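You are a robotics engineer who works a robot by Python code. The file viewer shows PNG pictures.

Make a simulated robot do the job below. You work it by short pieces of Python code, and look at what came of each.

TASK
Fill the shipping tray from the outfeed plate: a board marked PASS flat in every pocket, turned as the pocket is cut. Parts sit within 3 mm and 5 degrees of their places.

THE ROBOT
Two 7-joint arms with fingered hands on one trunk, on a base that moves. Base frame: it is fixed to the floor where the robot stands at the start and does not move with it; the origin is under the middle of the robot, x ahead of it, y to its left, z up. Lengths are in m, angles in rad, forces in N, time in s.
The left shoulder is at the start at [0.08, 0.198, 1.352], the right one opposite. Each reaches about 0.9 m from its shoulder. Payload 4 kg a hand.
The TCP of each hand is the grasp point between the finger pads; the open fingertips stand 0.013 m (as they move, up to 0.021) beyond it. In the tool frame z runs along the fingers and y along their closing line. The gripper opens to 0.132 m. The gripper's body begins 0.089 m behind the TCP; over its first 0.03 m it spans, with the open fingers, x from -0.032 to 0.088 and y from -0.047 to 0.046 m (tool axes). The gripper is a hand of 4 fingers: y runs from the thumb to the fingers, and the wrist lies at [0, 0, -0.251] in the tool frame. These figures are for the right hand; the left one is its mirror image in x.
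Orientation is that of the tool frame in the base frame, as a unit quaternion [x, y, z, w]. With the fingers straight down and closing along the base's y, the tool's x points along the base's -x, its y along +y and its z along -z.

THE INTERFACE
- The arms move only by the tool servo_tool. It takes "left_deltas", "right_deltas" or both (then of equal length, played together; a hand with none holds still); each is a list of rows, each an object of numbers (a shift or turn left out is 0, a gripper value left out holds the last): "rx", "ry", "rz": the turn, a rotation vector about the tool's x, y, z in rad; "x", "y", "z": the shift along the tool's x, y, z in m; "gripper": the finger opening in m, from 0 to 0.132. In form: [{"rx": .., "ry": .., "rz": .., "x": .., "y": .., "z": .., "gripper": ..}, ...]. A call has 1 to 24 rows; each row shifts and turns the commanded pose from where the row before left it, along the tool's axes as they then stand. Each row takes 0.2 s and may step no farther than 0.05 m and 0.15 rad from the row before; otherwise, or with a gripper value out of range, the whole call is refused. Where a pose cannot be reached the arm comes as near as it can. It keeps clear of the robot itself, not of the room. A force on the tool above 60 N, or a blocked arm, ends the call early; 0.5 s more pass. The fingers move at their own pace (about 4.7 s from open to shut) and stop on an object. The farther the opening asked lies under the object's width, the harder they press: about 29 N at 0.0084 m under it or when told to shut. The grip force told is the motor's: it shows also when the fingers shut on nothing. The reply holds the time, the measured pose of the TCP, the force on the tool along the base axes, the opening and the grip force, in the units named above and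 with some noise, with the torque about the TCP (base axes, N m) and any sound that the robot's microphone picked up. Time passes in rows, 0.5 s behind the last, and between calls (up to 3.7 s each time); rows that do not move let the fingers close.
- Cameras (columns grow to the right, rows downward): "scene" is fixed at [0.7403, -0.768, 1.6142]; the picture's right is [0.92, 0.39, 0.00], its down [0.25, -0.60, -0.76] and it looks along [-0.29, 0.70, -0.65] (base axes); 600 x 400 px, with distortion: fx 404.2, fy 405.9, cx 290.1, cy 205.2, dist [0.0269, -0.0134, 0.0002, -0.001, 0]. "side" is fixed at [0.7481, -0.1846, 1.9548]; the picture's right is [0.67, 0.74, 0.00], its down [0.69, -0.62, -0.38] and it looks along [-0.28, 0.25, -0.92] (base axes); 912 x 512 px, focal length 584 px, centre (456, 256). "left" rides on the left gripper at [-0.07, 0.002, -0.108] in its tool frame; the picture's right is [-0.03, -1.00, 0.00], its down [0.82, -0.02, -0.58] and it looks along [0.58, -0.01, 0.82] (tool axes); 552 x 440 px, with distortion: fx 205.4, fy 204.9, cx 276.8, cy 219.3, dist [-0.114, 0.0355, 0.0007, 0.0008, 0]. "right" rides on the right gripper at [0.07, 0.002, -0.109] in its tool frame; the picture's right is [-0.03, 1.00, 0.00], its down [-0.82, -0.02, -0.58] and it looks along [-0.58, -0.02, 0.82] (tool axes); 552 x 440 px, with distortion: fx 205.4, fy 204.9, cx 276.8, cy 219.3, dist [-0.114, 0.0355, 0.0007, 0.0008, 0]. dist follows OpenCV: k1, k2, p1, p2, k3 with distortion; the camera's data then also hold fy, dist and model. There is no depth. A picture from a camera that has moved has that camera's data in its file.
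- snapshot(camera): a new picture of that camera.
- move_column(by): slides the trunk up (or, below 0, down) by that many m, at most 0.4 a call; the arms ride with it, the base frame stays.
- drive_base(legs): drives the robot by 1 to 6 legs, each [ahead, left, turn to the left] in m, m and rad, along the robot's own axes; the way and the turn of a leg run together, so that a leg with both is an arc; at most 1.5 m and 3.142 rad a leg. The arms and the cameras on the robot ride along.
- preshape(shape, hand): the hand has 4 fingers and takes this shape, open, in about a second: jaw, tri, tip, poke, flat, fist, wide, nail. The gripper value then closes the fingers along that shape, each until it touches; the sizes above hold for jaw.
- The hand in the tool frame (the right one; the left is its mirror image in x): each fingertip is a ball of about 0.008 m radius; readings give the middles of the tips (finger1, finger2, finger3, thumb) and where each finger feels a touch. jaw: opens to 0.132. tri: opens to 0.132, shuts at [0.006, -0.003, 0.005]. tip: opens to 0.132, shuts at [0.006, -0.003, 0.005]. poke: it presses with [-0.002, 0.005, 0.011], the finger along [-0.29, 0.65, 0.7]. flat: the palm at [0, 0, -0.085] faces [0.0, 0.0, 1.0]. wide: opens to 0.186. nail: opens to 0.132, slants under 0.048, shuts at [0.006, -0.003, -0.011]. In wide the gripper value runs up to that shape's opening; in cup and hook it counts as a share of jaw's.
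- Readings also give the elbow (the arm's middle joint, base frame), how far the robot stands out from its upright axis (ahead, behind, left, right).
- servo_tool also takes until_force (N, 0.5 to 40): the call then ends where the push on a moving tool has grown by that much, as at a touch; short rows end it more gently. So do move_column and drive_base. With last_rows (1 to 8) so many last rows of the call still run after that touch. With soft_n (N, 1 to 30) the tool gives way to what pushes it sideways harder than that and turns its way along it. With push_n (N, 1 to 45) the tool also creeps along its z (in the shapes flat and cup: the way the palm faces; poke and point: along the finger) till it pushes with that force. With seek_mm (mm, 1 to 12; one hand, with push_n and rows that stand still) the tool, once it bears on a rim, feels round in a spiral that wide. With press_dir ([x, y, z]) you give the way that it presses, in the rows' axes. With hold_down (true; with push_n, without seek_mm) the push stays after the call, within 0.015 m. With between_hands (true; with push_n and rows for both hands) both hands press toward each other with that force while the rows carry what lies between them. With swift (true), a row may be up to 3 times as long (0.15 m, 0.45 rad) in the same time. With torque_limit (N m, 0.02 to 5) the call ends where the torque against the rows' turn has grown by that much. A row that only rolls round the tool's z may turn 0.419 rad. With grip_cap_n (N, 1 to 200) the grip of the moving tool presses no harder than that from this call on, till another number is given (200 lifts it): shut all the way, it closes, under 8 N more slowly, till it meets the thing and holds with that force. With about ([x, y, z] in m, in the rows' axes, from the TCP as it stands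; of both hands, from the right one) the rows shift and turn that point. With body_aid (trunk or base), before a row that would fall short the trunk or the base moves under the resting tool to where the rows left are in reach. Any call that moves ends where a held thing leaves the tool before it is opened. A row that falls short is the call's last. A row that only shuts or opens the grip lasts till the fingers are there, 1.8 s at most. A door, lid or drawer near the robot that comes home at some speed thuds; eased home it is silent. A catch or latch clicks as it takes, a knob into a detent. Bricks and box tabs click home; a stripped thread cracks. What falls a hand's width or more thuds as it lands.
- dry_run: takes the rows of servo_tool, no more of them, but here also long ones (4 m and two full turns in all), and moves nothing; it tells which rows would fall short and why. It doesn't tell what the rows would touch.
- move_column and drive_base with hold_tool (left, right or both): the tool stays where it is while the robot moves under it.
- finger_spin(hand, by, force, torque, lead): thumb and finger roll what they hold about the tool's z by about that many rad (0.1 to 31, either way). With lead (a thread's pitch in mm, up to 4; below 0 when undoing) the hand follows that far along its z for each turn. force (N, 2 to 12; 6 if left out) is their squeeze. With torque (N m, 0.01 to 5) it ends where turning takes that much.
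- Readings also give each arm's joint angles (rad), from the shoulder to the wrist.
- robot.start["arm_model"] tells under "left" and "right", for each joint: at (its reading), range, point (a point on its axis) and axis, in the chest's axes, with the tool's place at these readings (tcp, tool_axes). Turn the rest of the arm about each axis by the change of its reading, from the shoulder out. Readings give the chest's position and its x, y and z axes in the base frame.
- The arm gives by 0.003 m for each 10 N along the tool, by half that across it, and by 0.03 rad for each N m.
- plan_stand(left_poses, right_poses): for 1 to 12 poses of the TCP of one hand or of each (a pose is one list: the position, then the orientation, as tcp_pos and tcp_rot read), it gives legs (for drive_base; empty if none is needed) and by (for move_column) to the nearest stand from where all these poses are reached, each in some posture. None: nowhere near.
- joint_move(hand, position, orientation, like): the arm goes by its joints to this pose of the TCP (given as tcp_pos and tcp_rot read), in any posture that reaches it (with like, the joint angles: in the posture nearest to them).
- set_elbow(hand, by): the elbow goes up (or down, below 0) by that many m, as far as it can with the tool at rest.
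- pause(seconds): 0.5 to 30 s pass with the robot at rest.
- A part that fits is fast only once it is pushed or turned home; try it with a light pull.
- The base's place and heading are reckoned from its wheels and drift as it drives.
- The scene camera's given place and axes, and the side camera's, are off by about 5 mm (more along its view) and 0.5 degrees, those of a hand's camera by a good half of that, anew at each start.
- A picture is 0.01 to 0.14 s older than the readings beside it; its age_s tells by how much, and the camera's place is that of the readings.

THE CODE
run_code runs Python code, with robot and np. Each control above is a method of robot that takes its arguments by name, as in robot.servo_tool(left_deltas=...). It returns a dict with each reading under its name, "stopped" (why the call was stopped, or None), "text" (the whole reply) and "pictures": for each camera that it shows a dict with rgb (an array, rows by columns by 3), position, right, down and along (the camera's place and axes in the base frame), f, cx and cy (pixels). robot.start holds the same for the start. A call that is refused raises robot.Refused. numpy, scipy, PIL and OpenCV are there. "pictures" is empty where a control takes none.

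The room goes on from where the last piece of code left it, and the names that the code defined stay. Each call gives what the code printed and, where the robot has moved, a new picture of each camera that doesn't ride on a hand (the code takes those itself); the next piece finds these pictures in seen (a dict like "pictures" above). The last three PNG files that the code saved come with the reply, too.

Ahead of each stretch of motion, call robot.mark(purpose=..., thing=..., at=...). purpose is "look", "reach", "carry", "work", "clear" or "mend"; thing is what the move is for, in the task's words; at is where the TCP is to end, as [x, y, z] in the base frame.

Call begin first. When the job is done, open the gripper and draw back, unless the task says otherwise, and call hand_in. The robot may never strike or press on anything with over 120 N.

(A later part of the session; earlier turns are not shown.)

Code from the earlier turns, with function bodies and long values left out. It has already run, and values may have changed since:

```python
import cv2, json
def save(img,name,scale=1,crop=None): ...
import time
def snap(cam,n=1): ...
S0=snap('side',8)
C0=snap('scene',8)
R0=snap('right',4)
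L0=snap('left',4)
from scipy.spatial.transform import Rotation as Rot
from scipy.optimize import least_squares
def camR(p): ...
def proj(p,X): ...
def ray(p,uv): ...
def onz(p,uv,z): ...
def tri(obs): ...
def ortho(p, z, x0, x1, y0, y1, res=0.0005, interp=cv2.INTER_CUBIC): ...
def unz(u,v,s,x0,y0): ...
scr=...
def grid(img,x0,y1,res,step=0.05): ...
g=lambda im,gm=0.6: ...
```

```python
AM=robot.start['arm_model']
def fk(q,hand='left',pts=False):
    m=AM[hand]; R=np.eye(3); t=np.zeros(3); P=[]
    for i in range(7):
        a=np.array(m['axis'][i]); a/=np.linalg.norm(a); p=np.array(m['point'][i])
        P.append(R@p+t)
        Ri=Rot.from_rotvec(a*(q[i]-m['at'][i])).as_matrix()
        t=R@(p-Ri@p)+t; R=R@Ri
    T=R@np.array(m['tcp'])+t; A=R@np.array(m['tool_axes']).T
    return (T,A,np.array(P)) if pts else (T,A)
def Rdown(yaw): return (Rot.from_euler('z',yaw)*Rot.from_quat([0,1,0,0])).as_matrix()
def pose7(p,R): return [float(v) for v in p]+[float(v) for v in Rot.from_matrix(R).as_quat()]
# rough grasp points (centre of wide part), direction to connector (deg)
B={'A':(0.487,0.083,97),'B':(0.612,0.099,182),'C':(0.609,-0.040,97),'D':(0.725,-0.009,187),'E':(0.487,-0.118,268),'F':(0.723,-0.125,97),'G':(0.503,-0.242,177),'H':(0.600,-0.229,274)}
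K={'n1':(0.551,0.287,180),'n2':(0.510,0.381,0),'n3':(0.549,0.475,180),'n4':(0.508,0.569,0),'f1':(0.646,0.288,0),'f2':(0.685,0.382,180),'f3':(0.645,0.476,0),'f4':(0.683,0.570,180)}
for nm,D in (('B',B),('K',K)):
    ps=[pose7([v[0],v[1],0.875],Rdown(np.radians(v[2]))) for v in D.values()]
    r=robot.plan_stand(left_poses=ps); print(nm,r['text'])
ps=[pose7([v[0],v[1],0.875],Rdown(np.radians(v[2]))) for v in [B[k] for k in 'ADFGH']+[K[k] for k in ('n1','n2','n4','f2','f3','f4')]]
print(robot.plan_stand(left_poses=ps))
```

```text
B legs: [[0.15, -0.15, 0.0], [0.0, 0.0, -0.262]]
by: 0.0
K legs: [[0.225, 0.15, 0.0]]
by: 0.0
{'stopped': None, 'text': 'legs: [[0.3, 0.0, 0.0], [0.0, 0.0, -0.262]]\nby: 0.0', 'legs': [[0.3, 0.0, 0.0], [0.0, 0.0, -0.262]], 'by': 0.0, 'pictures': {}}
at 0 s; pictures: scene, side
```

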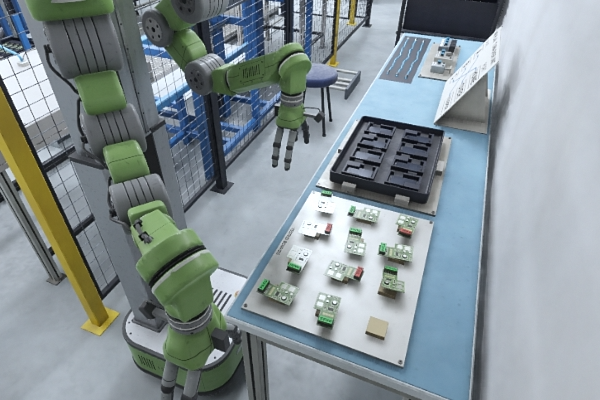

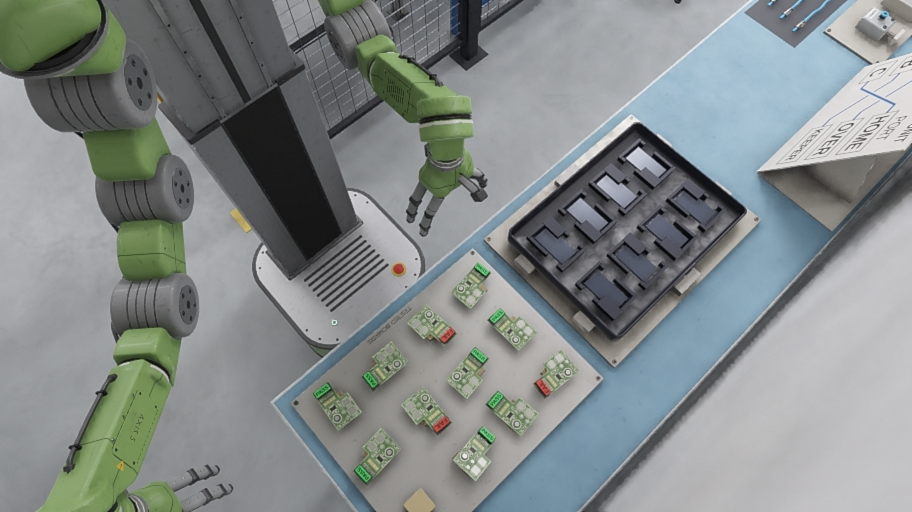

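```python
lo,hi=np.array(AM['left']['range']).T
def _rv(a,th):
    K_=np.array([[0,-a[2],a[1]],[a[2],0,-a[0]],[-a[1],a[0],0]]); return np.eye(3)+np.sin(th)*K_+(1-np.cos(th))*K_@K_
_ax={h:[np.array(a)/np.linalg.norm(a) for a in AM[h]['axis']] for h in AM}; _pt={h:np.array(AM[h]['point']) for h in AM}
def fkJ(q,hand='left'):
    m=AM[hand]; R=np.eye(3); t=np.zeros(3); P=[];Z=[]
    for i in range(7):
        a=_ax[hand][i]; p=_pt[hand][i]
        P.append(R@p+t); Z.append(R@a)
        Ri=_rv(a,q[i]-m['at'][i]); t=R@(p-Ri@p)+t; R=R@Ri
    T=R@np.array(m['tcp'])+t; A=R@np.array(m['tool_axes']).T
    P=np.array(P);Z=np.array(Z)
    return T,A,np.vstack([np.cross(Z,T-P).T,Z.T]),P
def ik(p,R,q0,it=80,free7=True):
    q=np.array(q0,float); l=lo.copy(); h=hi.copy()
    if free7: l[6]=-9;h[6]=9
    for i in range(it):
        T,A,J,_=fkJ(q); e=np.r_[p-T,0.3*Rot.from_matrix(R@A.T).as_rotvec()]; J[3:]*=0.3
        Ji=J.T@np.linalg.inv(J@J.T+1e-5*np.eye(6))
        g_=1/(q-l+0.03)**2-1/(h-q+0.03)**2
        dn=(np.eye(7)-Ji@J)@g_*0.01; n=np.abs(dn).max()
        if n>0.05: dn*=0.05/n
        dq=Ji@e+(dn if i<it-10 else 0); n=np.abs(dq).max()
        if n>0.3: dq*=0.3/n
        q=np.clip(q+dq,l,h)
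    return q,np.linalg.norm(e)
q0=np.array(AM['left']['at'])
for col in (0.07,0,-0.05,-0.1):
  for z in (0.868,0.95):
    out=[]
    q=q0
    for r in np.arange(0.2,0.66,0.025):
        q,e=ik(np.array([0.0777+r,0.199,z-1.3508-col]),Rdown(np.pi/2),q)
        out.append('%.3f:%s'%(r,('%.2f'%min(np.min((q-lo)[:6]),np.min((hi-q)[:6]))) if e<1e-3 else 'X'))
    print(col,z,' '.join(out))
for yaw in (0,90,180,270):
    print(yaw,ik(np.array([0.0777+0.45,0.199,0.868-1.3508]),Rdown(np.radians(yaw)),q0))
```

```text
0.07 0.868 0.200:0.44 0.225:0.46 0.250:0.47 0.275:0.48 0.300:0.48 0.325:0.48 0.350:0.47 0.375:0.46 0.400:0.45 0.425:0.43 0.450:0.40 0.475:0.38 0.500:0.34 0.525:0.30 0.550:0.24 0.575:X 0.600:X 0.625:X 0.650:X
0.07 0.95 0.200:0.37 0.225:0.38 0.250:0.38 0.275:0.39 0.300:0.40 0.325:0.42 0.350:0.43 0.375:0.44 0.400:0.46 0.425:0.49 0.450:0.52 0.475:0.55 0.500:0.53 0.525:0.49 0.550:0.44 0.575:0.37 0.600:0.28 0.625:X 0.650:X
0 0.868 0.200:0.40 0.225:0.42 0.250:0.42 0.275:0.43 0.300:0.43 0.325:0.44 0.350:0.46 0.375:0.47 0.400:0.49 0.425:0.52 0.450:0.55 0.475:0.54 0.500:0.51 0.525:0.46 0.550:0.41 0.575:0.34 0.600:0.24 0.625:X 0.650:X
0 0.95 0.200:0.12 0.225:0.15 0.250:0.20 0.275:0.22 0.300:0.24 0.325:0.25 0.350:0.26 0.375:0.28 0.400:0.31 0.425:0.34 0.450:0.37 0.475:0.40 0.500:0.42 0.525:0.46 0.550:0.51 0.575:0.54 0.600:0.46 0.625:0.33 0.650:X
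-0.05 0.868 0.200:0.23 0.225:0.27 0.250:0.28 0.275:0.30 0.300:0.32 0.325:0.33 0.350:0.34 0.375:0.36 0.400:0.38 0.425:0.40 0.450:0.43 0.475:0.46 0.500:0.49 0.525:0.54 0.550:0.53 0.575:0.46 0.600:0.38 0.625:X 0.650:X
-0.05 0.95 0.200:X 0.225:X 0.250:0.05 0.275:0.04 0.300:0.03 0.325:0.05 0.350:0.06 0.375:0.10 0.400:0.17 0.425:0.22 0.450:0.27 0.475:0.31 0.500:0.34 0.525:0.37 0.550:0.40 0.575:0.45 0.600:0.54 0.625:0.46 0.650:X
-0.1 0.868 0.200:0.05 0.225:0.08 0.250:0.15 0.275:0.17 0.300:0.18 0.325:0.19 0.350:0.21 0.375:0.24 0.400:0.27 0.425:0.30 0.450:0.33 0.475:0.36 0.500:0.39 0.525:0.42 0.550:0.46 0.575:0.53 0.600:0.50 0.625:0.38 0.650:X
-0.1 0.95 0.200:X 0.225:X 0.250:X 0.275:X 0.300:X 0.325:X 0.350:X 0.375:X 0.400:X 0.425:0.04 0.450:0.13 0.475:0.21 0.500:0.26 0.525:0.29 0.550:0.32 0.575:0.36 0.600:0.41 0.625:0.54 0.650:X
0 (array([ 0.0008,  0.0534,  0.6486,  1.1181,  2.3012,  2.2978, -2.4114]), np.float64(9.195788211136119e-17))
90 (array([ 0.0008,  0.0709,  0.6081,  1.1508,  2.29  ,  2.3146, -0.8518]), np.float64(2.7870368484787646e-16))
180 (array([0.001 , 0.0943, 0.554 , 1.1937, 2.2753, 2.3362, 0.7042]), np.float64(1.1561200987000019e-16))
270 (array([ 0.001 ,  0.0417,  0.6766,  1.0949,  2.3092,  2.2858, -3.9743]), np.float64(1.837482782312398e-16))
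at 0 s; pictures: none, as the robot has not moved
```

```python
print('leg foot',onz(R0,[unz(645,165,2,0,0),unz(645,185,2,0,0),unz(635,345,2,0,0)],0))
print('base low corner',onz(R0,[unz(712,5,2,0,0),unz(740,48,2,0,0),unz(860,50,2,0,0)],0.03))
print('panel',onz(R0,[unz(441,333,2,0,0),unz(440,385,2,0,0)],0))
print('table corner',onz(R0,[unz(865,138,2,0,0),unz(903,128,2,0,0)],0.84))
save(grid(ortho(L0,0.25,-0.3,0.6,-0.5,0.6,0.001),-0.3,0.6,0.001,0.1),'a.png')
save(grid(ortho(R0,0.0,0.0,1.2,-1.0,0.4,0.0015),0.0,0.4,0.0015,0.1),'b.png')
save(C0['rgb'],'c.png',2)
```

```text
leg foot [[ 0.4193 -0.3038  0.    ]
 [ 0.4611 -0.3005  0.    ]
 [ 0.8651 -0.2947  0.    ]]
base low corner [[ 0.153  -0.204   0.03  ]
 [ 0.2142 -0.1358  0.03  ]
 [ 0.2224  0.1056  0.03  ]]
panel [[ 0.8132 -0.8378  0.    ]
 [ 0.9761 -0.8695  0.    ]]
table corner [[ 0.4018 -0.3503  0.84  ]
 [ 0.3978 -0.3321  0.84  ]]
at 0 s; pictures: a.png, b.png, c.png
```

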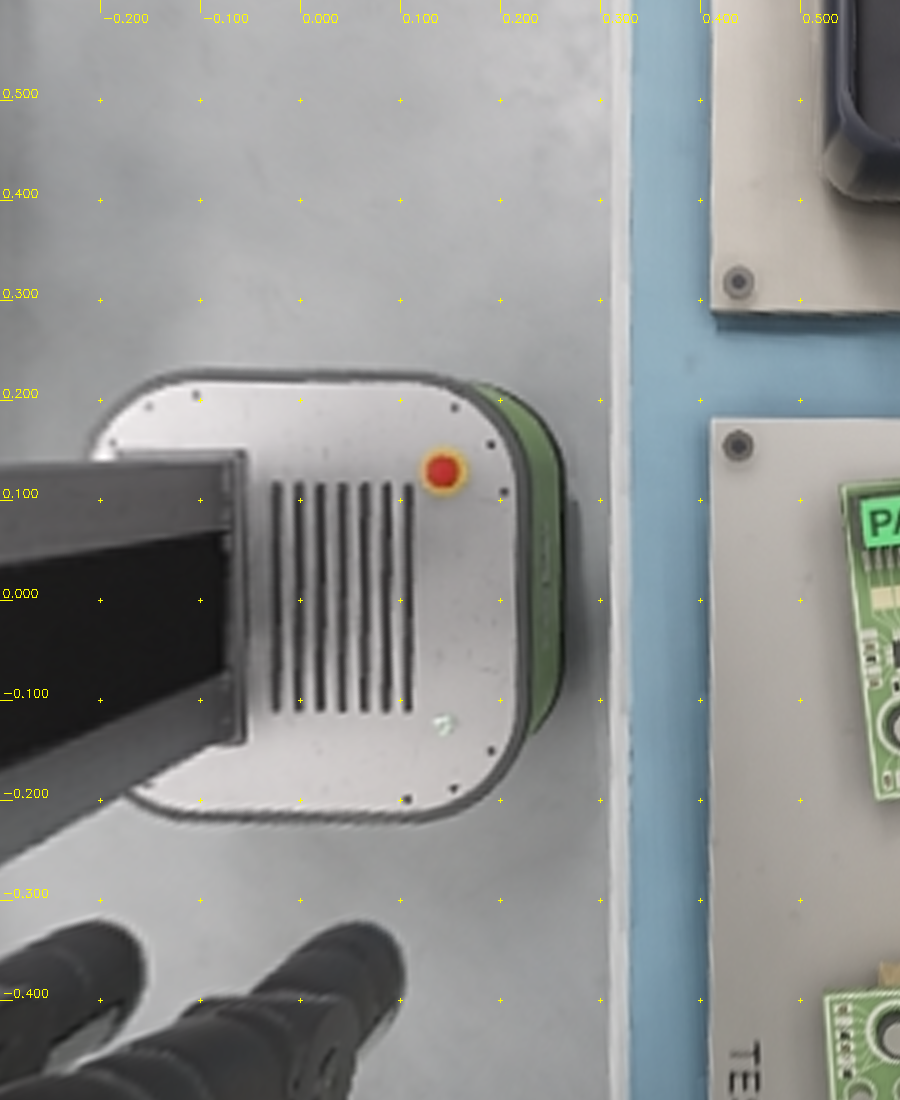

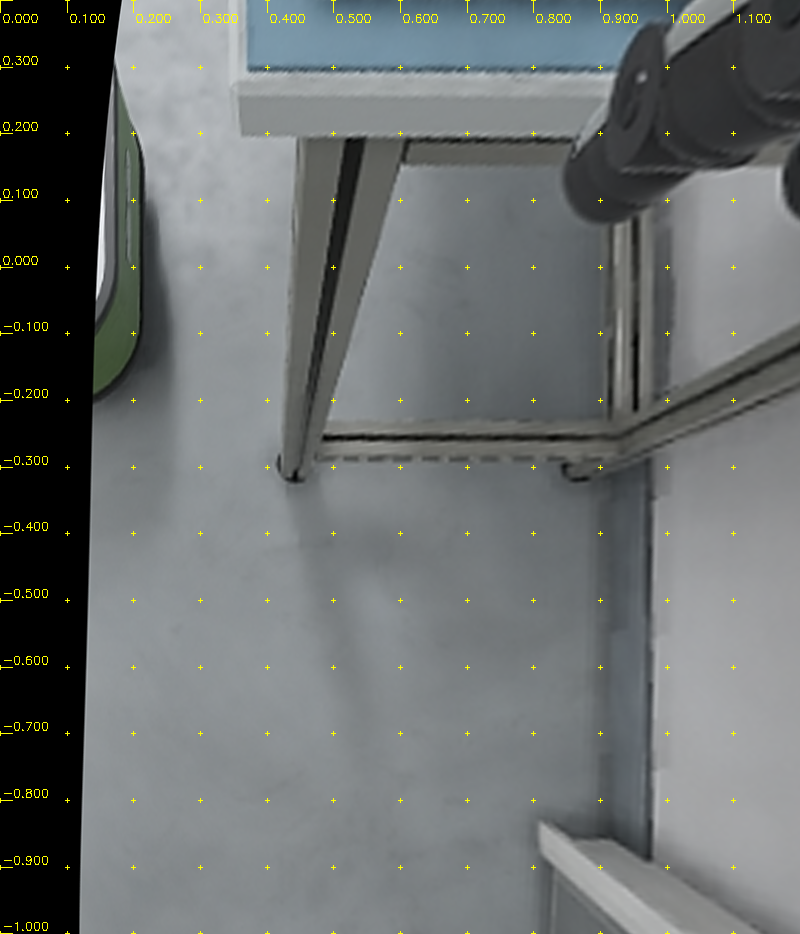

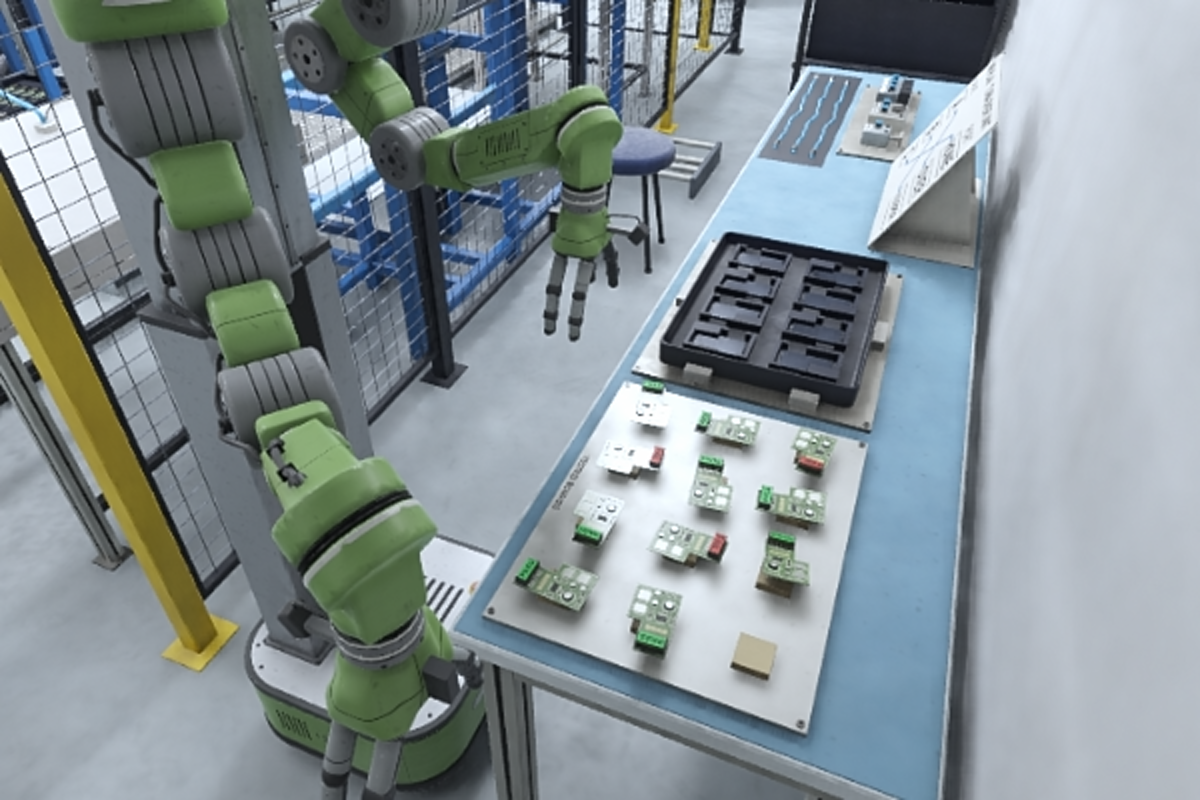

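```python
S0=snap('side',16); C0=snap('scene',16)
robot.mark(purpose='reach',thing='PASS boards on the outfeed plate',at=[0.54,0.148,0.988])
r=robot.drive_base(legs=[[0.18,0,0]]); print(r['text'])
r=robot.preshape(shape='tip',hand='left'); print(r['text'])
last=r
L1=snap('left',4); L1['st']=r
print({a:b for a,b in L1.items() if a not in('rgb','st')})
save(L1['rgb'],'a.png',2)
```

```text
time_s: 2.2
left_tcp_pos: [0.5418, 0.1484, 0.9862]
left_tcp_rot: [0.0, 1.0, 0.001, -0.002]
left_wrist_force: [-0.4, 0.6, -0.1]
left_ft_torque: [-0.03, 0.01, 0.01]
left_width: 0.1317
left_grip_force: 0.0
left_shape: jaw
left_fingertips: [[-0.0184, 0.0737, 0.0052], [0.0175, 0.075, 0.0042], [0.0181, -0.0748, 0.0049], [-0.0179, -0.0734, 0.0052]]
left_joint angles: [-0.173, -0.983, 1.62, 1.361, 2.025, 2.662, -2.515]
left_elbow: [0.2489, 0.2011, 1.1456]
right_tcp_pos: [0.6651, -0.5145, 0.9859]
right_tcp_rot: [0.0, 1.0, 0.001, -0.001]
right_wrist_force: [-0.2, 0.2, 0.5]
right_ft_torque: [-0.05, -0.01, -0.02]
right_width: 0.1321
right_grip_force: 0.2
right_shape: jaw
right_fingertips: [[0.0174, 0.0735, 0.0049], [-0.0179, 0.0744, 0.0051], [-0.0174, -0.0739, 0.0048], [0.0182, -0.074, 0.0049]]
right_joint angles: [0.667, 0.412, 0.529, 1.114, 1.862, 2.845, -0.377]
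right_elbow: [0.4352, -0.337, 1.1276]
trunk travel left (down, up): [-0.762, 0.078]
robot x, y, heading: [0.1781, 0.0031, -0.001]
stands out: [0.543, 0.275, 0.281, 0.597]
chest position: [0.1858, -0.0014, 1.352]
chest axes: [[1.0, -0.0005, -0.0034], [0.0005, 1.0, 0.0011], [0.0034, -0.0011, 1.0]]
time_s: 3.1
left_tcp_pos: [0.5378, 0.1472, 0.9873]
left_tcp_rot: [0.0, 1.0, 0.001, -0.001]
left_wrist_force: [-0.1, 0.5, 0.6]
left_ft_torque: [0.0, 0.0, -0.02]
left_width: 0.1317
left_grip_force: 0.1
left_shape: tip
left_fingertips: [[-0.0184, 0.0737, 0.0052], [0.0175, 0.075, 0.0042], [0.0181, -0.0748, 0.0049], [-0.0179, -0.0734, 0.0052]]
left_joint angles: [-0.173, -0.984, 1.618, 1.365, 2.025, 2.662, -2.513]
left_elbow: [0.2489, 0.2011, 1.1456]
right_tcp_pos: [0.6637, -0.5145, 0.9867]
right_tcp_rot: [0.0, 1.0, 0.001, 0.0]
right_wrist_force: [0.9, -0.4, 0.0]
right_ft_torque: [0.03, -0.02, 0.0]
right_width: 0.1321
right_grip_force: 0.1
right_shape: jaw
right_fingertips: [[0.0174, 0.0735, 0.0049], [-0.0179, 0.0744, 0.0051], [-0.0174, -0.0739, 0.0048], [0.0182, -0.074, 0.0049]]
right_joint angles: [0.667, 0.41, 0.532, 1.114, 1.861, 2.847, -0.377]
right_elbow: [0.4375, -0.3371, 1.1298]
trunk travel left (down, up): [-0.762, 0.078]
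robot x, y, heading: [0.1779, 0.0031, -0.001]
stands out: [0.541, 0.275, 0.282, 0.597]
chest position: [0.183, -0.001, 1.3522]
chest axes: [[1.0, -0.0006, -0.0016], [0.0006, 1.0, 0.001], [0.0016, -0.001, 1.0]]
{'position': array([0.6085, 0.1488, 1.0946]), 'right': array([ 0.0247, -0.9997, -0.0025]), 'down': array([-0.8148, -0.0215,  0.5793]), 'along': array([-0.5793, -0.0123, -0.815 ]), 'f': 205.4, 'cx': 276.8, 'cy': 219.3, 'fy': 204.9, 'dist': array([-0.114 ,  0.0355,  0.0007,  0.0008,  0.    ]), 'model': 'radial', 'age_s': 0.051, 'r': {'stopped': None, 'text': 'taken', 'taken': ''}}
at 3 s; pictures: scene, side, a.png
```

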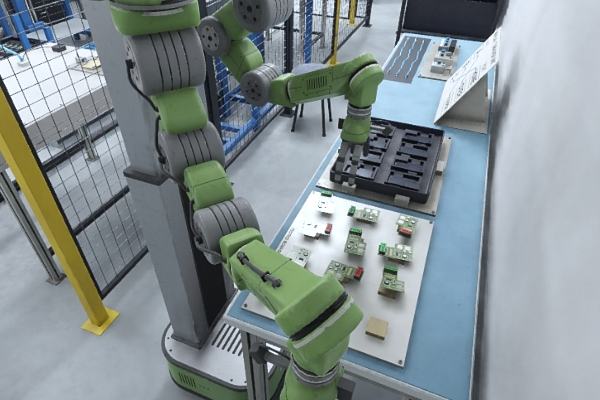

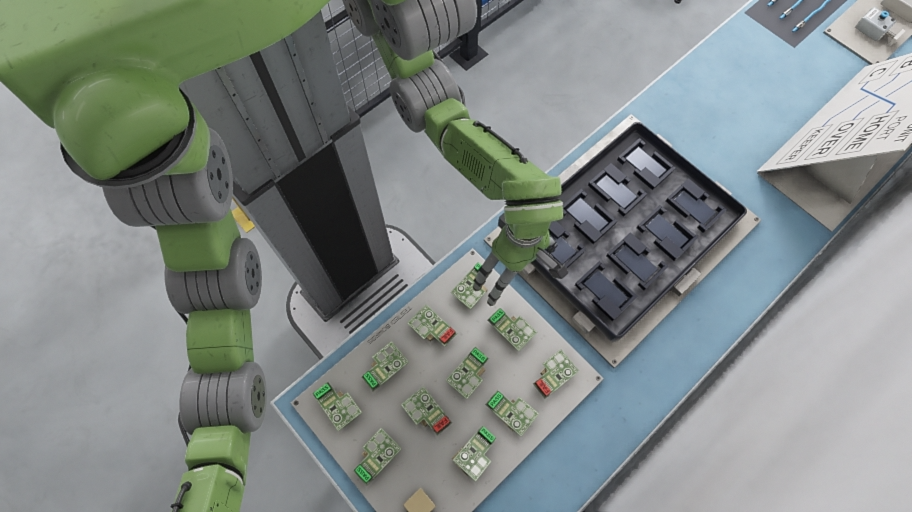

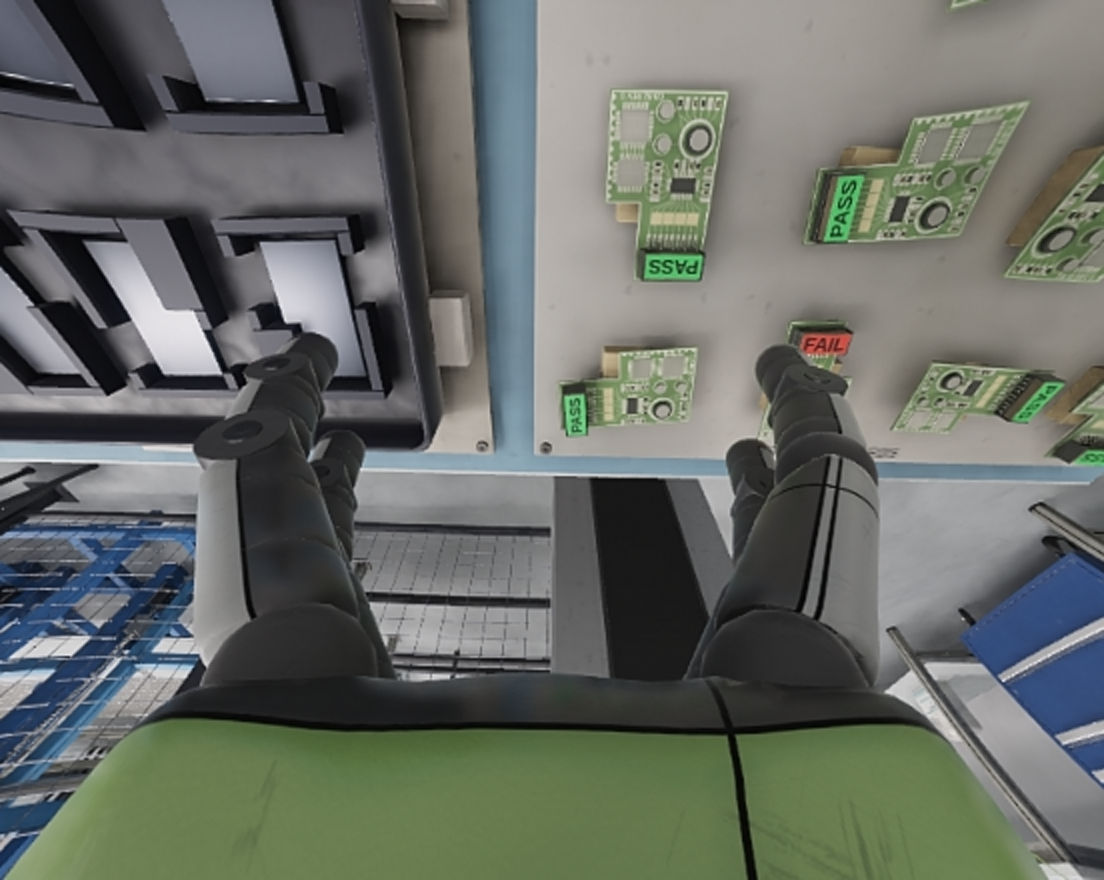

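```python
def snaph(n=6,cam='left'):
    ps=[robot.snapshot(camera=cam)['pictures'][cam] for i in range(n)]
    p=dict(ps[-1]); p['rgb']=np.mean([q['rgb'].astype(np.float32) for q in ps],0)
    p['allpos']=np.array([q['position'] for q in ps]); p['allalong']=np.array([q['along'] for q in ps])
    for k in('position','right','down','along'): p[k]=np.mean([q[k] for q in ps],0)
    p['st']={k:v for k,v in last.items() if k!='pictures'}
    return p
L1=snaph(8); print(L1['allpos'],L1['allalong'])
save(g(L1['rgb']),'a.png',6,(0,0,230,215))
save(L1['rgb'],'b.png',6,(270,30,530,230))
```

```text
[[0.6085 0.1488 1.0946]
 [0.6085 0.1488 1.0946]
 [0.6085 0.1488 1.0946]
 [0.6085 0.1488 1.0946]
 [0.6085 0.1488 1.0946]
 [0.6085 0.1488 1.0946]
 [0.6085 0.1488 1.0946]
 [0.6085 0.1488 1.0946]] [[-0.5793 -0.0123 -0.815 ]
 [-0.5793 -0.0123 -0.815 ]
 [-0.5793 -0.0123 -0.815 ]
 [-0.5793 -0.0123 -0.815 ]
 [-0.5793 -0.0123 -0.815 ]
 [-0.5793 -0.0123 -0.815 ]
 [-0.5793 -0.0123 -0.815 ]
 [-0.5793 -0.0123 -0.815 ]]
at 3 s; pictures: a.png, b.png
```

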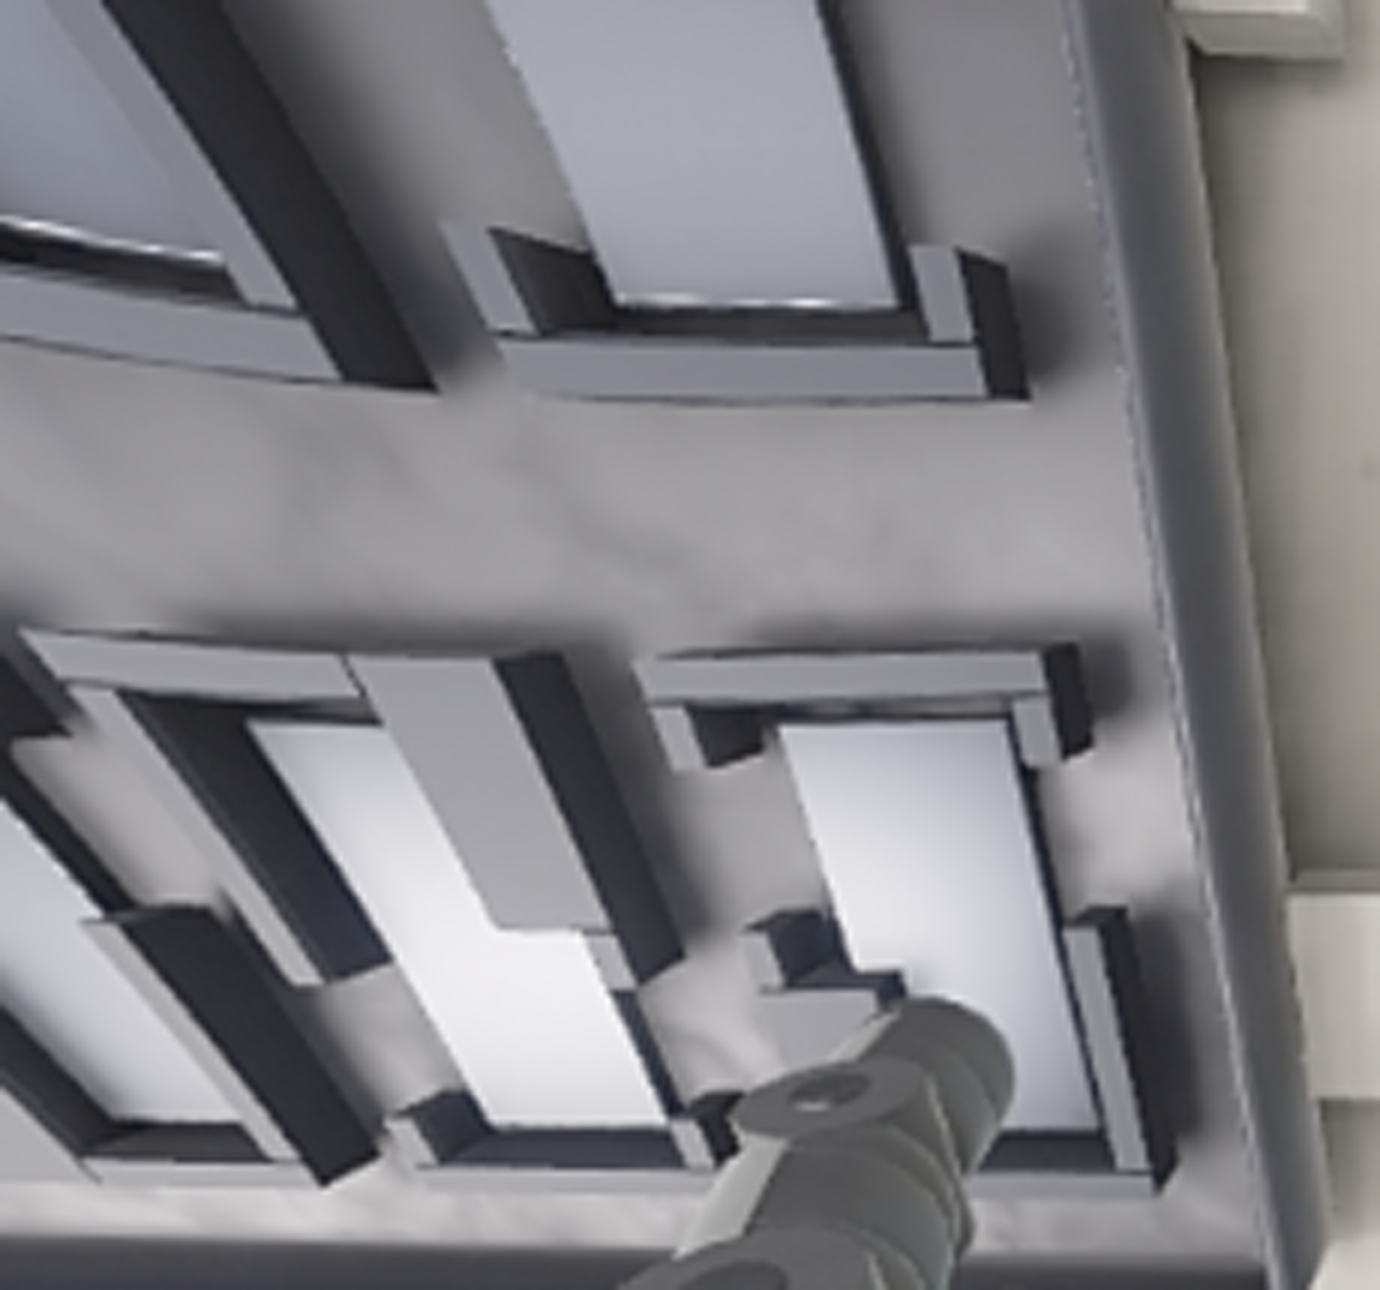

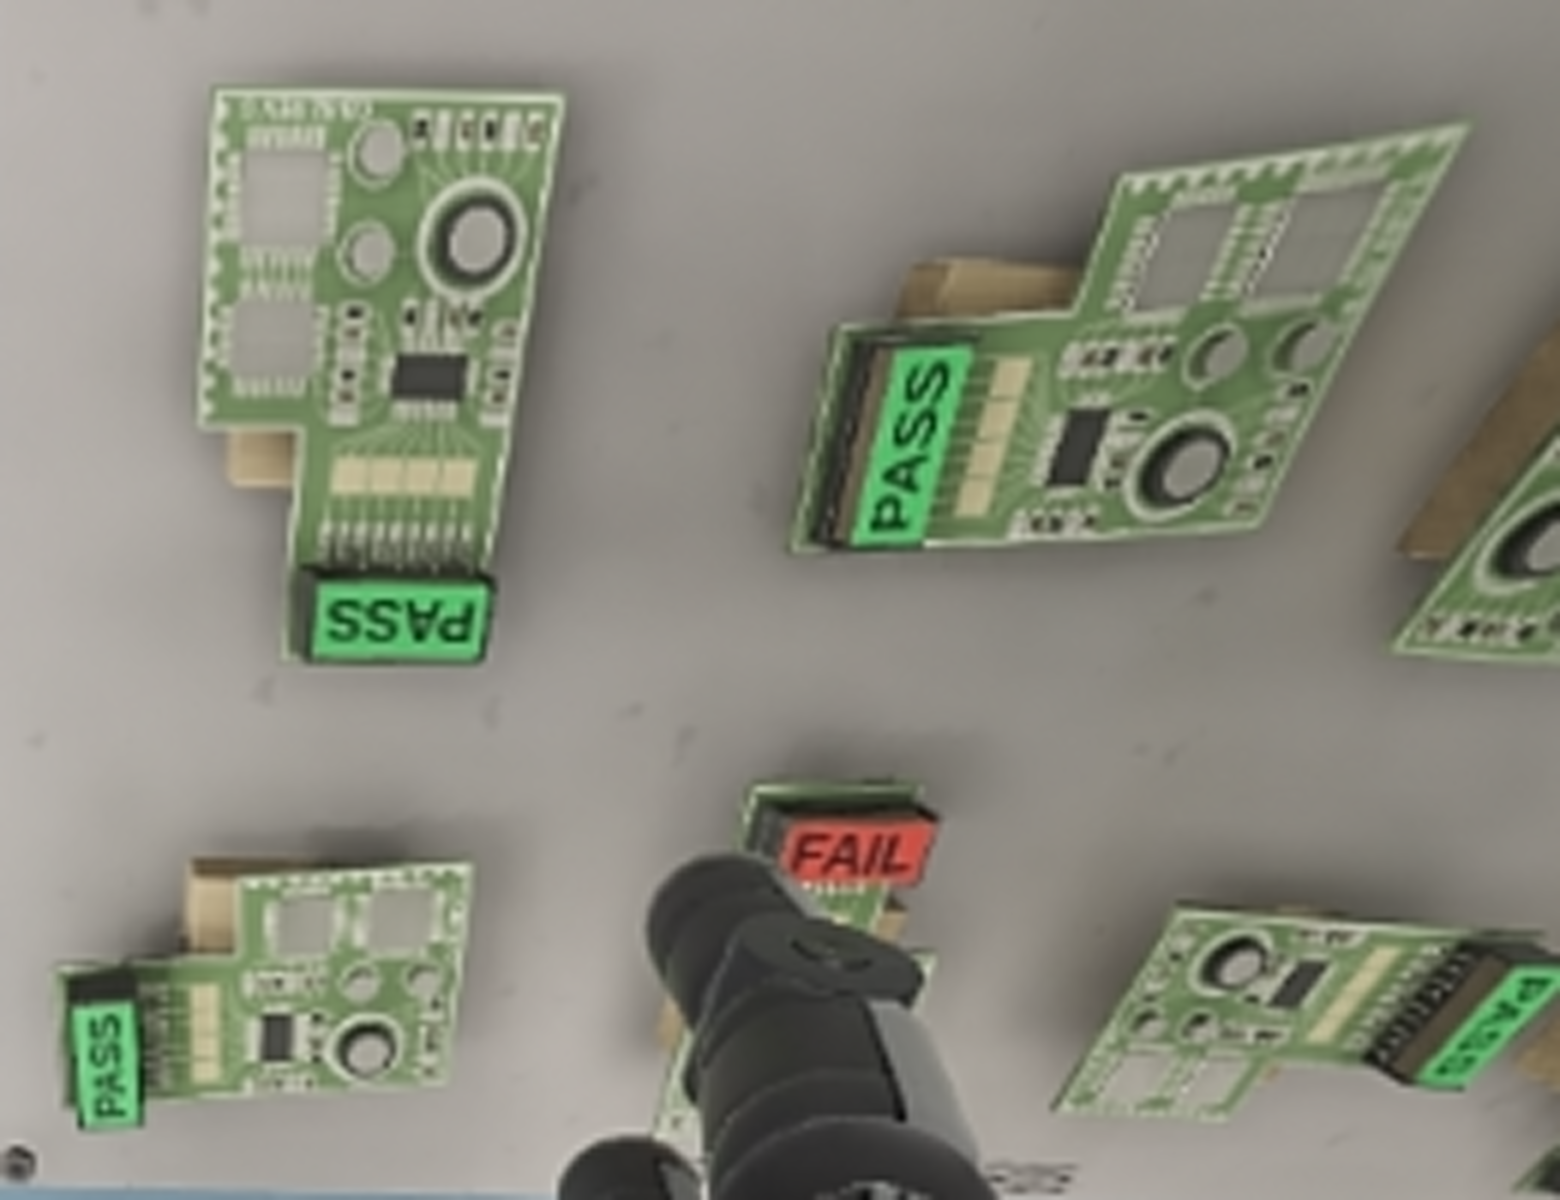

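```python
import copy
par={} ; sig={} ; pri={}
def addp(n,v,s): par[n]=float(v); pri[n]=float(v); sig[n]=s
for n,v in dict(L=0.082,W=0.052,u0=0.005,v0=-0.008,zb=0.864,ao=0.051,bo=0.036,ai=0.044,bi=0.029,g0=-0.036,g1=-0.006,ku=0.006,kv=-0.011,sa=0.04,sb=0.023,zt=0.872,zf=0.856,zs=0.862,tx=0.597,ty=0.428,px=0.137,py=0.094,zscr=0.849).items(): addp(n,v,0.05)
addp('tyaw',0,0.1)
for k,v in B.items():
    a=np.radians(v[2]); addp(k+'x',v[0]+0.018*np.cos(a),0.05); addp(k+'y',v[1]+0.018*np.sin(a),0.05); addp(k+'a',a,0.5)
addp('Fz',0.868,0.05); addp('Fp',0.35,0.5); addp('Fr',0,0.5)
for k,o in scr.items():
    X=tri(o)[0]; addp(k+'x',X[0],0.05); addp(k+'y',X[1],0.05)
def addcam(n,st,sr):
    for i in range(3): addp('%s_t%d'%(n,i),0,st[i] if np.ndim(st) else st); addp('%s_r%d'%(n,i),0,sr[i] if np.ndim(sr) else sr)
addcam('side',[0.006,0.006,0.01],0.009); addcam('scene',[0.006,0.006,0.01],0.009); addcam('left',0.003,0.005); addcam('right',0.004,0.006)
IM={}
def addim(n,p,cam,st=0.0005,sr=0.0015):
    IM[n]=(p,cam)
    if cam=='left': addcam(n,st,sr)
addim('S0',S0,'side'); addim('C0',C0,'scene'); addim('R0',R0,'right'); addim('L0',L0,'left',0.002,0.002); addim('L1',L1,'left')
def corr(p,cam,P=None,n=None):
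    P=P or par; q=dict(p); R=camR(p)
    t=np.array([P['%s_t%d'%(cam,i)] for i in range(3)]); r=np.array([P['%s_r%d'%(cam,i)] for i in range(3)])
    if n and n+'_t0' in P:
        t=t+[P['%s_t%d'%(n,i)] for i in range(3)]; r=r+[P['%s_r%d'%(n,i)] for i in range(3)]
    q['position']=p['position']+R.T@t; R2=Rot.from_rotvec(r).as_matrix().T@R
    q['right'],q['down'],q['along']=R2; return q
def cam(n,P=None): return corr(IM[n][0],IM[n][1],P,n)
def Rz(a): c,s=np.cos(a),np.sin(a); return np.array([[c,-s,0],[s,c,0],[0,0,1]])
def bcorn(P): 
    L,W=P['L']/2,P['W']/2; return np.array([[-L,W,0],[-L,-W,0],[P['u0'],-W,0],[P['u0'],P['v0'],0],[L,P['v0'],0],[L,W,0]])
def bpose(k,P=None):
    P=P or par
    if k=='F': return np.array([P['Fx'],P['Fy'],P['Fz']]),Rot.from_euler('ZYX',[P['Fa'],P['Fp'],P['Fr']]).as_matrix()
    return np.array([P[k+'x'],P[k+'y'],P['zb']]),Rz(P[k+'a'])
def kpose(k,P=None):
    P=P or par
    o=Rz(P['tyaw'])@[(-0.5 if k[0]=='n' else 0.5)*P['px'],(int(k[1])-2.5)*P['py'],0]
    return o+[P['tx'],P['ty'],0],Rz(P['tyaw']+np.radians(K[k][2]))
def val(s,P): return -P[s[1:]] if s[0]=='-' else P[s]
def pt(d,P):
    if d[0]=='b': t,R=bpose(d[1],P); return t+R@bcorn(P)[d[2]]
    if d[0]=='k': t,R=kpose(d[1],P); return t+R@[val(s,P) for s in d[2].split()]
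    if d[0]=='s': return np.array([P[d[1]+'x'],P[d[1]+'y'],P['zscr']])
OB=[]
nm={id(S0):'S0',id(C0):'C0'}
for k,o in scr.items():
    for i,(p,uv) in enumerate(o): OB.append((['S0','C0','L0' if p is L0 else 'R0'][i],('s',k),uv,0.4))
OB+= [('L1',('s','p_nl'),unz(18,1164,6,270,30),0.4),('L1',('s','t_nr'),unz(482,446,2,0,0),0.5)]
def addb(im,f,D,s=0.4):
    for k,d in D.items():
        for i,uv in d.items(): OB.append((im,('b',k,i),f(*uv),s))
def addk(im,f,D,s=0.4):
    for k,d in D.items():
        for i,uv in d.items(): OB.append((im,('k',k,i),f(*uv),s))
addb('L1',lambda u,v:unz(u,v,6,270,30),{'B':{0:(566,94),1:(213,86),2:(197,430),3:(297,431),4:(283,660)},'C':{0:(1256,527),1:(1472,121),2:(1118,176),3:(1076,313),4:(832,326),5:(787,552)},'A':{0:(445,1086),1:(475,863),2:(240,877),3:(237,955),4:(55,967),5:(65,1107)},'E':{0:(1176,902),1:(1053,1110),2:(1228,1119)}})
addb('S0',lambda u,v:proj(S0,[0.4+u*0.0004,0.18-v*0.0004,0.865]),{'A':{0:(164,311),1:(289,296),2:(275,181)},'B':{0:(593,267),1:(588,135),2:(473,139)},'C':{0:(465,614),1:(595,599),2:(581,483)},'D':{0:(878,529),1:(862,399),2:(749,413),5:(669,553)},'E':{0:(285,685),1:(152,682),2:(149,799),5:(278,897)},'G':{0:(312,1124),1:(319,992),2:(203,986)},'H':{0:(561,961),1:(429,971),2:(438,1086),5:(575,1170)},'F':{0:(748,824),1:(880,807),2:(865,700),3:(823,704)}})
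addb('C0',lambda u,v:unz(u,v,9,310,230),{'H':{0:(283,610),1:(83,562),2:(33,700)},'D':{0:(915,293),1:(932,145),2:(768,122)},'F':{0:(637,512),1:(853,566),2:(851,462)},'C':{0:(305,200),1:(490,238),2:(508,115)}},0.6)
addb('R0',lambda u,v:unz(u,v,7,410,90),{'G':{0:(402,692),1:(660,699),2:(862,463),3:(765,456),5:(727,192)},'H':{1:(555,893),0:(437,1082),2:(345,905)},'F':{1:(427,1442),5:(745,1213),0:(508,1328)}},0.7)
addb('L0',lambda u,v:unz(u,v,2,0,0),{'A':{0:(773,72),5:(577,88)}},0.6)
addk('L1',lambda u,v:unz(u,v,6,0,0),{'n1':{'-ao -bo zt':(634,660),'-ao bo zt':(1041,653),'-ao bo zf':(1078,643),'g0 -bo zt':(675,769),'g0 -bi zt':(706,767),'g0 -bi zf':(762,753),'g0 bo zt':(1062,763),'g0 bo zf':(1093,750),'g0 bi zt':(1027,766),'g1 bo zt':(1097,924),'g1 bo zf':(1127,906),'g1 bi zt':(1064,926),'ao bo zt':(1157,1193),'g1 -bi zt':(768,931),'g1 -bi zf':(822,911),'ku kv zt':(877,990),'ku kv zs':(901,971),'-sa -sb zs':(779,727),'-sa sb zs':(1005,719),'sa sb zs':(1096,1129),'-ai -bi zt':(686,706),'-ai bi zt':(1011,699)},
 'n2':{'ao bo zt':(20,630),'ao -bo zt':(492,659),'ao -bo zf':(563,652),'ai bi zt':(113,690),'g1 bi zt':(326,983),'g1 bo zt':(296,985),'ku kv zt':(497,927),'g1 -bo zt':(637,986),'g1 -bo zf':(685,958),'sa sb zs':(246,722),'-sa sb zs':(494,1126),'-sa -sb zs':(667,1127)},
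 'f1':{'g0 bo zt':(440,222),'g0 bi zt':(487,227),'-ai bi zt':(537,336),'g0 -bi zt':(910,246),'g0 -bo zt':(958,247),'g0 -bo zf':(1007,265),'-ao -bo zt':(987,397),'-ao -bo zf':(1029,400),'-sa sb zs':(617,304),'-sa -sb zs':(897,308)},
 'f2':{'ao bo zt':(343,379),'ao bo zf':(440,392)},'n3':{'ao bo zt':(325,1188),'ao bo zf':(379,1154),'g1 bo zt':(114,921),'g1 bo zf':(208,905)}})
addk('S0',lambda u,v:proj(S0,[0.4+u*0.0004,0.68-v*0.0004,0.87]),{'n4':{'-ao bo zt':(188,197),'ao bo zt':(444,197),'ao -bo zt':(447,372),'-ao -bo zt':(191,374),'ku kv zt':(332,313),'-sa sb zs':(220,243),'sa sb zs':(419,241)},
 'n3':{'ao -bo zt':(191,432),'-ao -bo zt':(446,430),'-ao bo zt':(449,605),'ao bo zt':(194,607),'ku kv zt':(305,491),'-sa -sb zs':(421,481)},
 'n2':{'ku kv zt':(335,780),'ao -bo zt':(451,841),'-sa sb zs':(226,708),'sa sb zs':(423,706)},'n1':{'ku kv zt':(309,960),'-ao bo zt':(453,1074)},
 'f4':{'ao -bo zt':(532,197),'ku kv zt':(644,256),'-ao bo zt':(786,370),'ao bo zt':(534,371)},'f3':{'ao -bo zt':(787,604),'-ao -bo zt':(536,605)},
 'f2':{'ao -bo zt':(537,665),'ku kv zt':(649,724),'-ao bo zt':(789,837),'ao bo zt':(539,839)},'f1':{'ao -bo zt':(791,1072),'-ao -bo zt':(541,1074),'ao bo zt':(789,897)}})
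EXTRA=[]
def resid(P,ims=None):
    out=[]
    cache={}
    for n in IM:
        o=[x for x in OB if x[0]==n]
        if not o: continue
        for x in o:
            if x[1] not in cache: cache[x[1]]=pt(x[1],P)
        X=np.array([cache[x[1]] for x in o]); out.append(((proj(cam(n,P),X)-np.array([x[2] for x in o]))/np.array([x[3] for x in o])[:,None]).ravel())
    for f in EXTRA: out.append(np.atleast_1d(f(P)))
    return np.concatenate(out)
def solve(show=True):
    names=list(par); s=np.array([sig[n] for n in names]); p0=np.array([pri[n] for n in names])
    def F(x): return np.r_[resid(dict(zip(names,x))),(x-p0)/s]
    r=least_squares(F,[par[n] for n in names],loss='soft_l1',f_scale=2,x_scale=0.001,max_nfev=25)
    par.update(zip(names,r.x)); global sd; sd=dict(zip(names,np.sqrt(np.diag(np.linalg.inv(r.jac.T@r.jac)))))
    print('rms',np.sqrt(np.mean(resid(par)**2)))
    if show: print('; '.join('%s %.4f(%.1f)'%(n,par[n],sd[n]*1000) for n in names if not(n[0]=='L' and n[1:2].isdigit())))
t=time.time(); solve(); print(time.time()-t)
```

```text
rms 0.8089609493509446
L 0.0839(0.5); W 0.0519(0.3); u0 0.0042(0.2); v0 -0.0090(0.2); zb 0.8700(2.9); ao 0.0501(0.3); bo 0.0345(0.2); ai 0.0435(0.3); bi 0.0283(0.2); g0 -0.0332(0.2); g1 -0.0051(0.1); ku 0.0058(0.2); kv -0.0108(0.3); sa 0.0388(0.3); sb 0.0206(0.3); zt 0.8823(3.0); zf 0.8677(3.1); zs 0.8743(3.0); tx 0.6045(3.0); ty 0.4216(3.8); px 0.1348(0.8); py 0.0929(0.6); zscr 0.8552(3.0); tyaw 0.0022(3.3); Ax 0.4901(2.5); Ay 0.1015(2.6); Aa 1.6806(5.4); Bx 0.5991(2.5); By 0.0985(2.6); Ba 3.1775(5.7); Cx 0.6111(2.4); Cy -0.0198(2.4); Ca 1.6853(5.0); Dx 0.7102(2.6); Dy -0.0101(2.4); Da 3.2517(8.7); Ex 0.4913(2.4); Ey -0.1338(2.4); Ea 4.6834(7.7); Fx 0.7238(2.6); Fy -0.1063(2.3); Fa 1.6960(11.8); Gx 0.4877(2.4); Gy -0.2381(2.5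); Ga 3.0873(8.2); Hx 0.6041(2.4); Hy -0.2463(2.4); Ha 4.7777(7.9); Fz 0.8700(3.1); Fp 0.3096(14.1); Fr 0.0002(22.9); p_nlx 0.4328(2.6); p_nly 0.1508(2.8); p_nrx 0.4335(2.5); p_nry -0.2944(2.6); p_flx 0.7777(2.9); p_fly 0.1518(2.9); t_nrx 0.4331(2.7); t_nry 0.1968(2.9); t_frx 0.7772(2.9); t_fry 0.1983(3.0); t_flx 0.7765(3.7); t_fly 0.6447(5.2); side_t0 -0.0058(4.1); side_r0 -0.0040(3.0); side_t1 -0.0029(3.7); side_r1 0.0093(3.4); side_t2 0.0005(4.9); side_r2 0.0029(3.1); scene_t0 -0.0021(3.6); scene_r0 0.0081(3.0); scene_t1 0.0038(3.7); scene_r1 0.0004(3.3); scene_t2 0.0026(5.2); scene_r2 -0.0046(3.2); left_t0 -0.0007(2.6); left_r0 -0.0019(2.2); left_t1 -0.0027(2.6); left_r1 0.0039(2.7); left_t2 -0.0006(2.4); left_r2 -0.0016(2.9); right_t0 0.0006(3.1); right_r0 -0.0026(4.5); right_t1 0.0002(2.7); right_r1 0.0035(4.6); right_t2 -0.0030(2.8); right_r2 -0.0025(4.6)
2.8008463382720947
at 3 s; pictures: none, as the robot has not moved
```

```python
def tcp(r=None):
    r=r or last; return np.array(r['left_tcp_pos'],float),Rot.from_quat(r['left_tcp_rot']).as_matrix()
def rows_from(p0,R0,poses,grips=None):
    rows=[]; p,R=p0,R0
    for i,(p1,R1) in enumerate(poses):
        d=R.T@(p1-p); w=Rot.from_matrix(R.T@R1).as_rotvec()
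        row=dict(zip(('x','y','z','rx','ry','rz'),map(float,np.r_[d,w])))
        if grips is not None and grips[i] is not None: row['gripper']=float(grips[i])
        rows.append(row); p,R=p1,R1
    return rows
def ease(n,a=2):
    v=np.minimum(1,np.minimum(np.arange(1,n+1),np.arange(n,0,-1))/(a+0.5)); return np.cumsum(v)/v.sum()
def line(p0,R0,p1,R1,vmax=0.045,wmax=0.145,nmin=2):
    w=Rot.from_matrix(R1@R0.T).as_rotvec(); n=nmin
    while True:
        s=ease(n); m=np.diff(np.r_[0,s]).max()
        if m*np.linalg.norm(p1-p0)<=vmax and m*np.linalg.norm(w)<=wmax: break
        n+=1
    return [(p0+(p1-p0)*k,Rot.from_rotvec(w*k).as_matrix()@R0) for k in s]
def brief(r):
    print('t',r['time_s'],'stop',r['stopped'],'\n pos',r['left_tcp_pos'],'rot',r['left_tcp_rot'],'F',r['left_wrist_force'],'T',r['left_ft_torque'],'w',r['left_width'],'g',r['left_grip_force'],'\n tips',r['left_fingertips'],'\n q',r['left_joint angles'],'chest',r['chest position'])
    ex={k:v for k,v in r.items() if k not in robot.start}
    if ex: print(' ',ex)
def servo(rows,**kw):
    global last
    last=robot.servo_tool(left_deltas=rows,**kw); brief(last); return last
UG=-0.019
t,Rb=bpose('C'); Rt=Rdown(par['Ca']); goal=t+Rb@[UG,0,0]-Rt@[-0.011,-0.002,0.005]+[0,0,0.06]
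p0,Rc=tcp()
rows=rows_from(p0,Rc,line(p0,Rc,goal,Rt)); rows[0]['gripper']=0.074
print(len(rows),goal,robot.dry_run(left_deltas=rows)['text'])
robot.mark(purpose='reach',thing='PASS board (first)',at=[float(v) for v in goal])
r=servo(rows); print(r['pictures'].keys(), Rot.from_matrix(Rt).as_quat())
L2=snaph(6); save(L2['rgb'],'a.png',2)
```

```text
14 [ 0.6125 -0.0499  0.935 ] every row is in reach
left fingertips at the last pose, as now bent (base frame): [[0.538, -0.039, 0.93], [0.542, -0.074, 0.93], [0.689, -0.058, 0.93], [0.685, -0.022, 0.93]]
t 7.0 stop None 
 pos [0.6142, -0.0483, 0.9352] rot [0.745, -0.667, -0.002, 0.001] F [-0.4, -0.3, 0.9] T [0.02, -0.01, 0.01] w 0.0735 g 0.0 
 tips [[-0.0172, 0.0453, 0.0049], [0.0182, 0.0451, 0.0052], [0.018, -0.0447, 0.0048], [-0.0181, -0.0452, 0.0047]] 
 q [-0.606, -0.117, 0.993, 1.091, 2.087, 2.588, -0.337] chest [0.1836, -0.002, 1.3485]
  {"left joints allow a turn about the tool's z of": [2.967, -3.491]}
dict_keys([]) [ 0.7464 -0.6655  0.      0.    ]
at 7 s; pictures: scene, side, a.png
```

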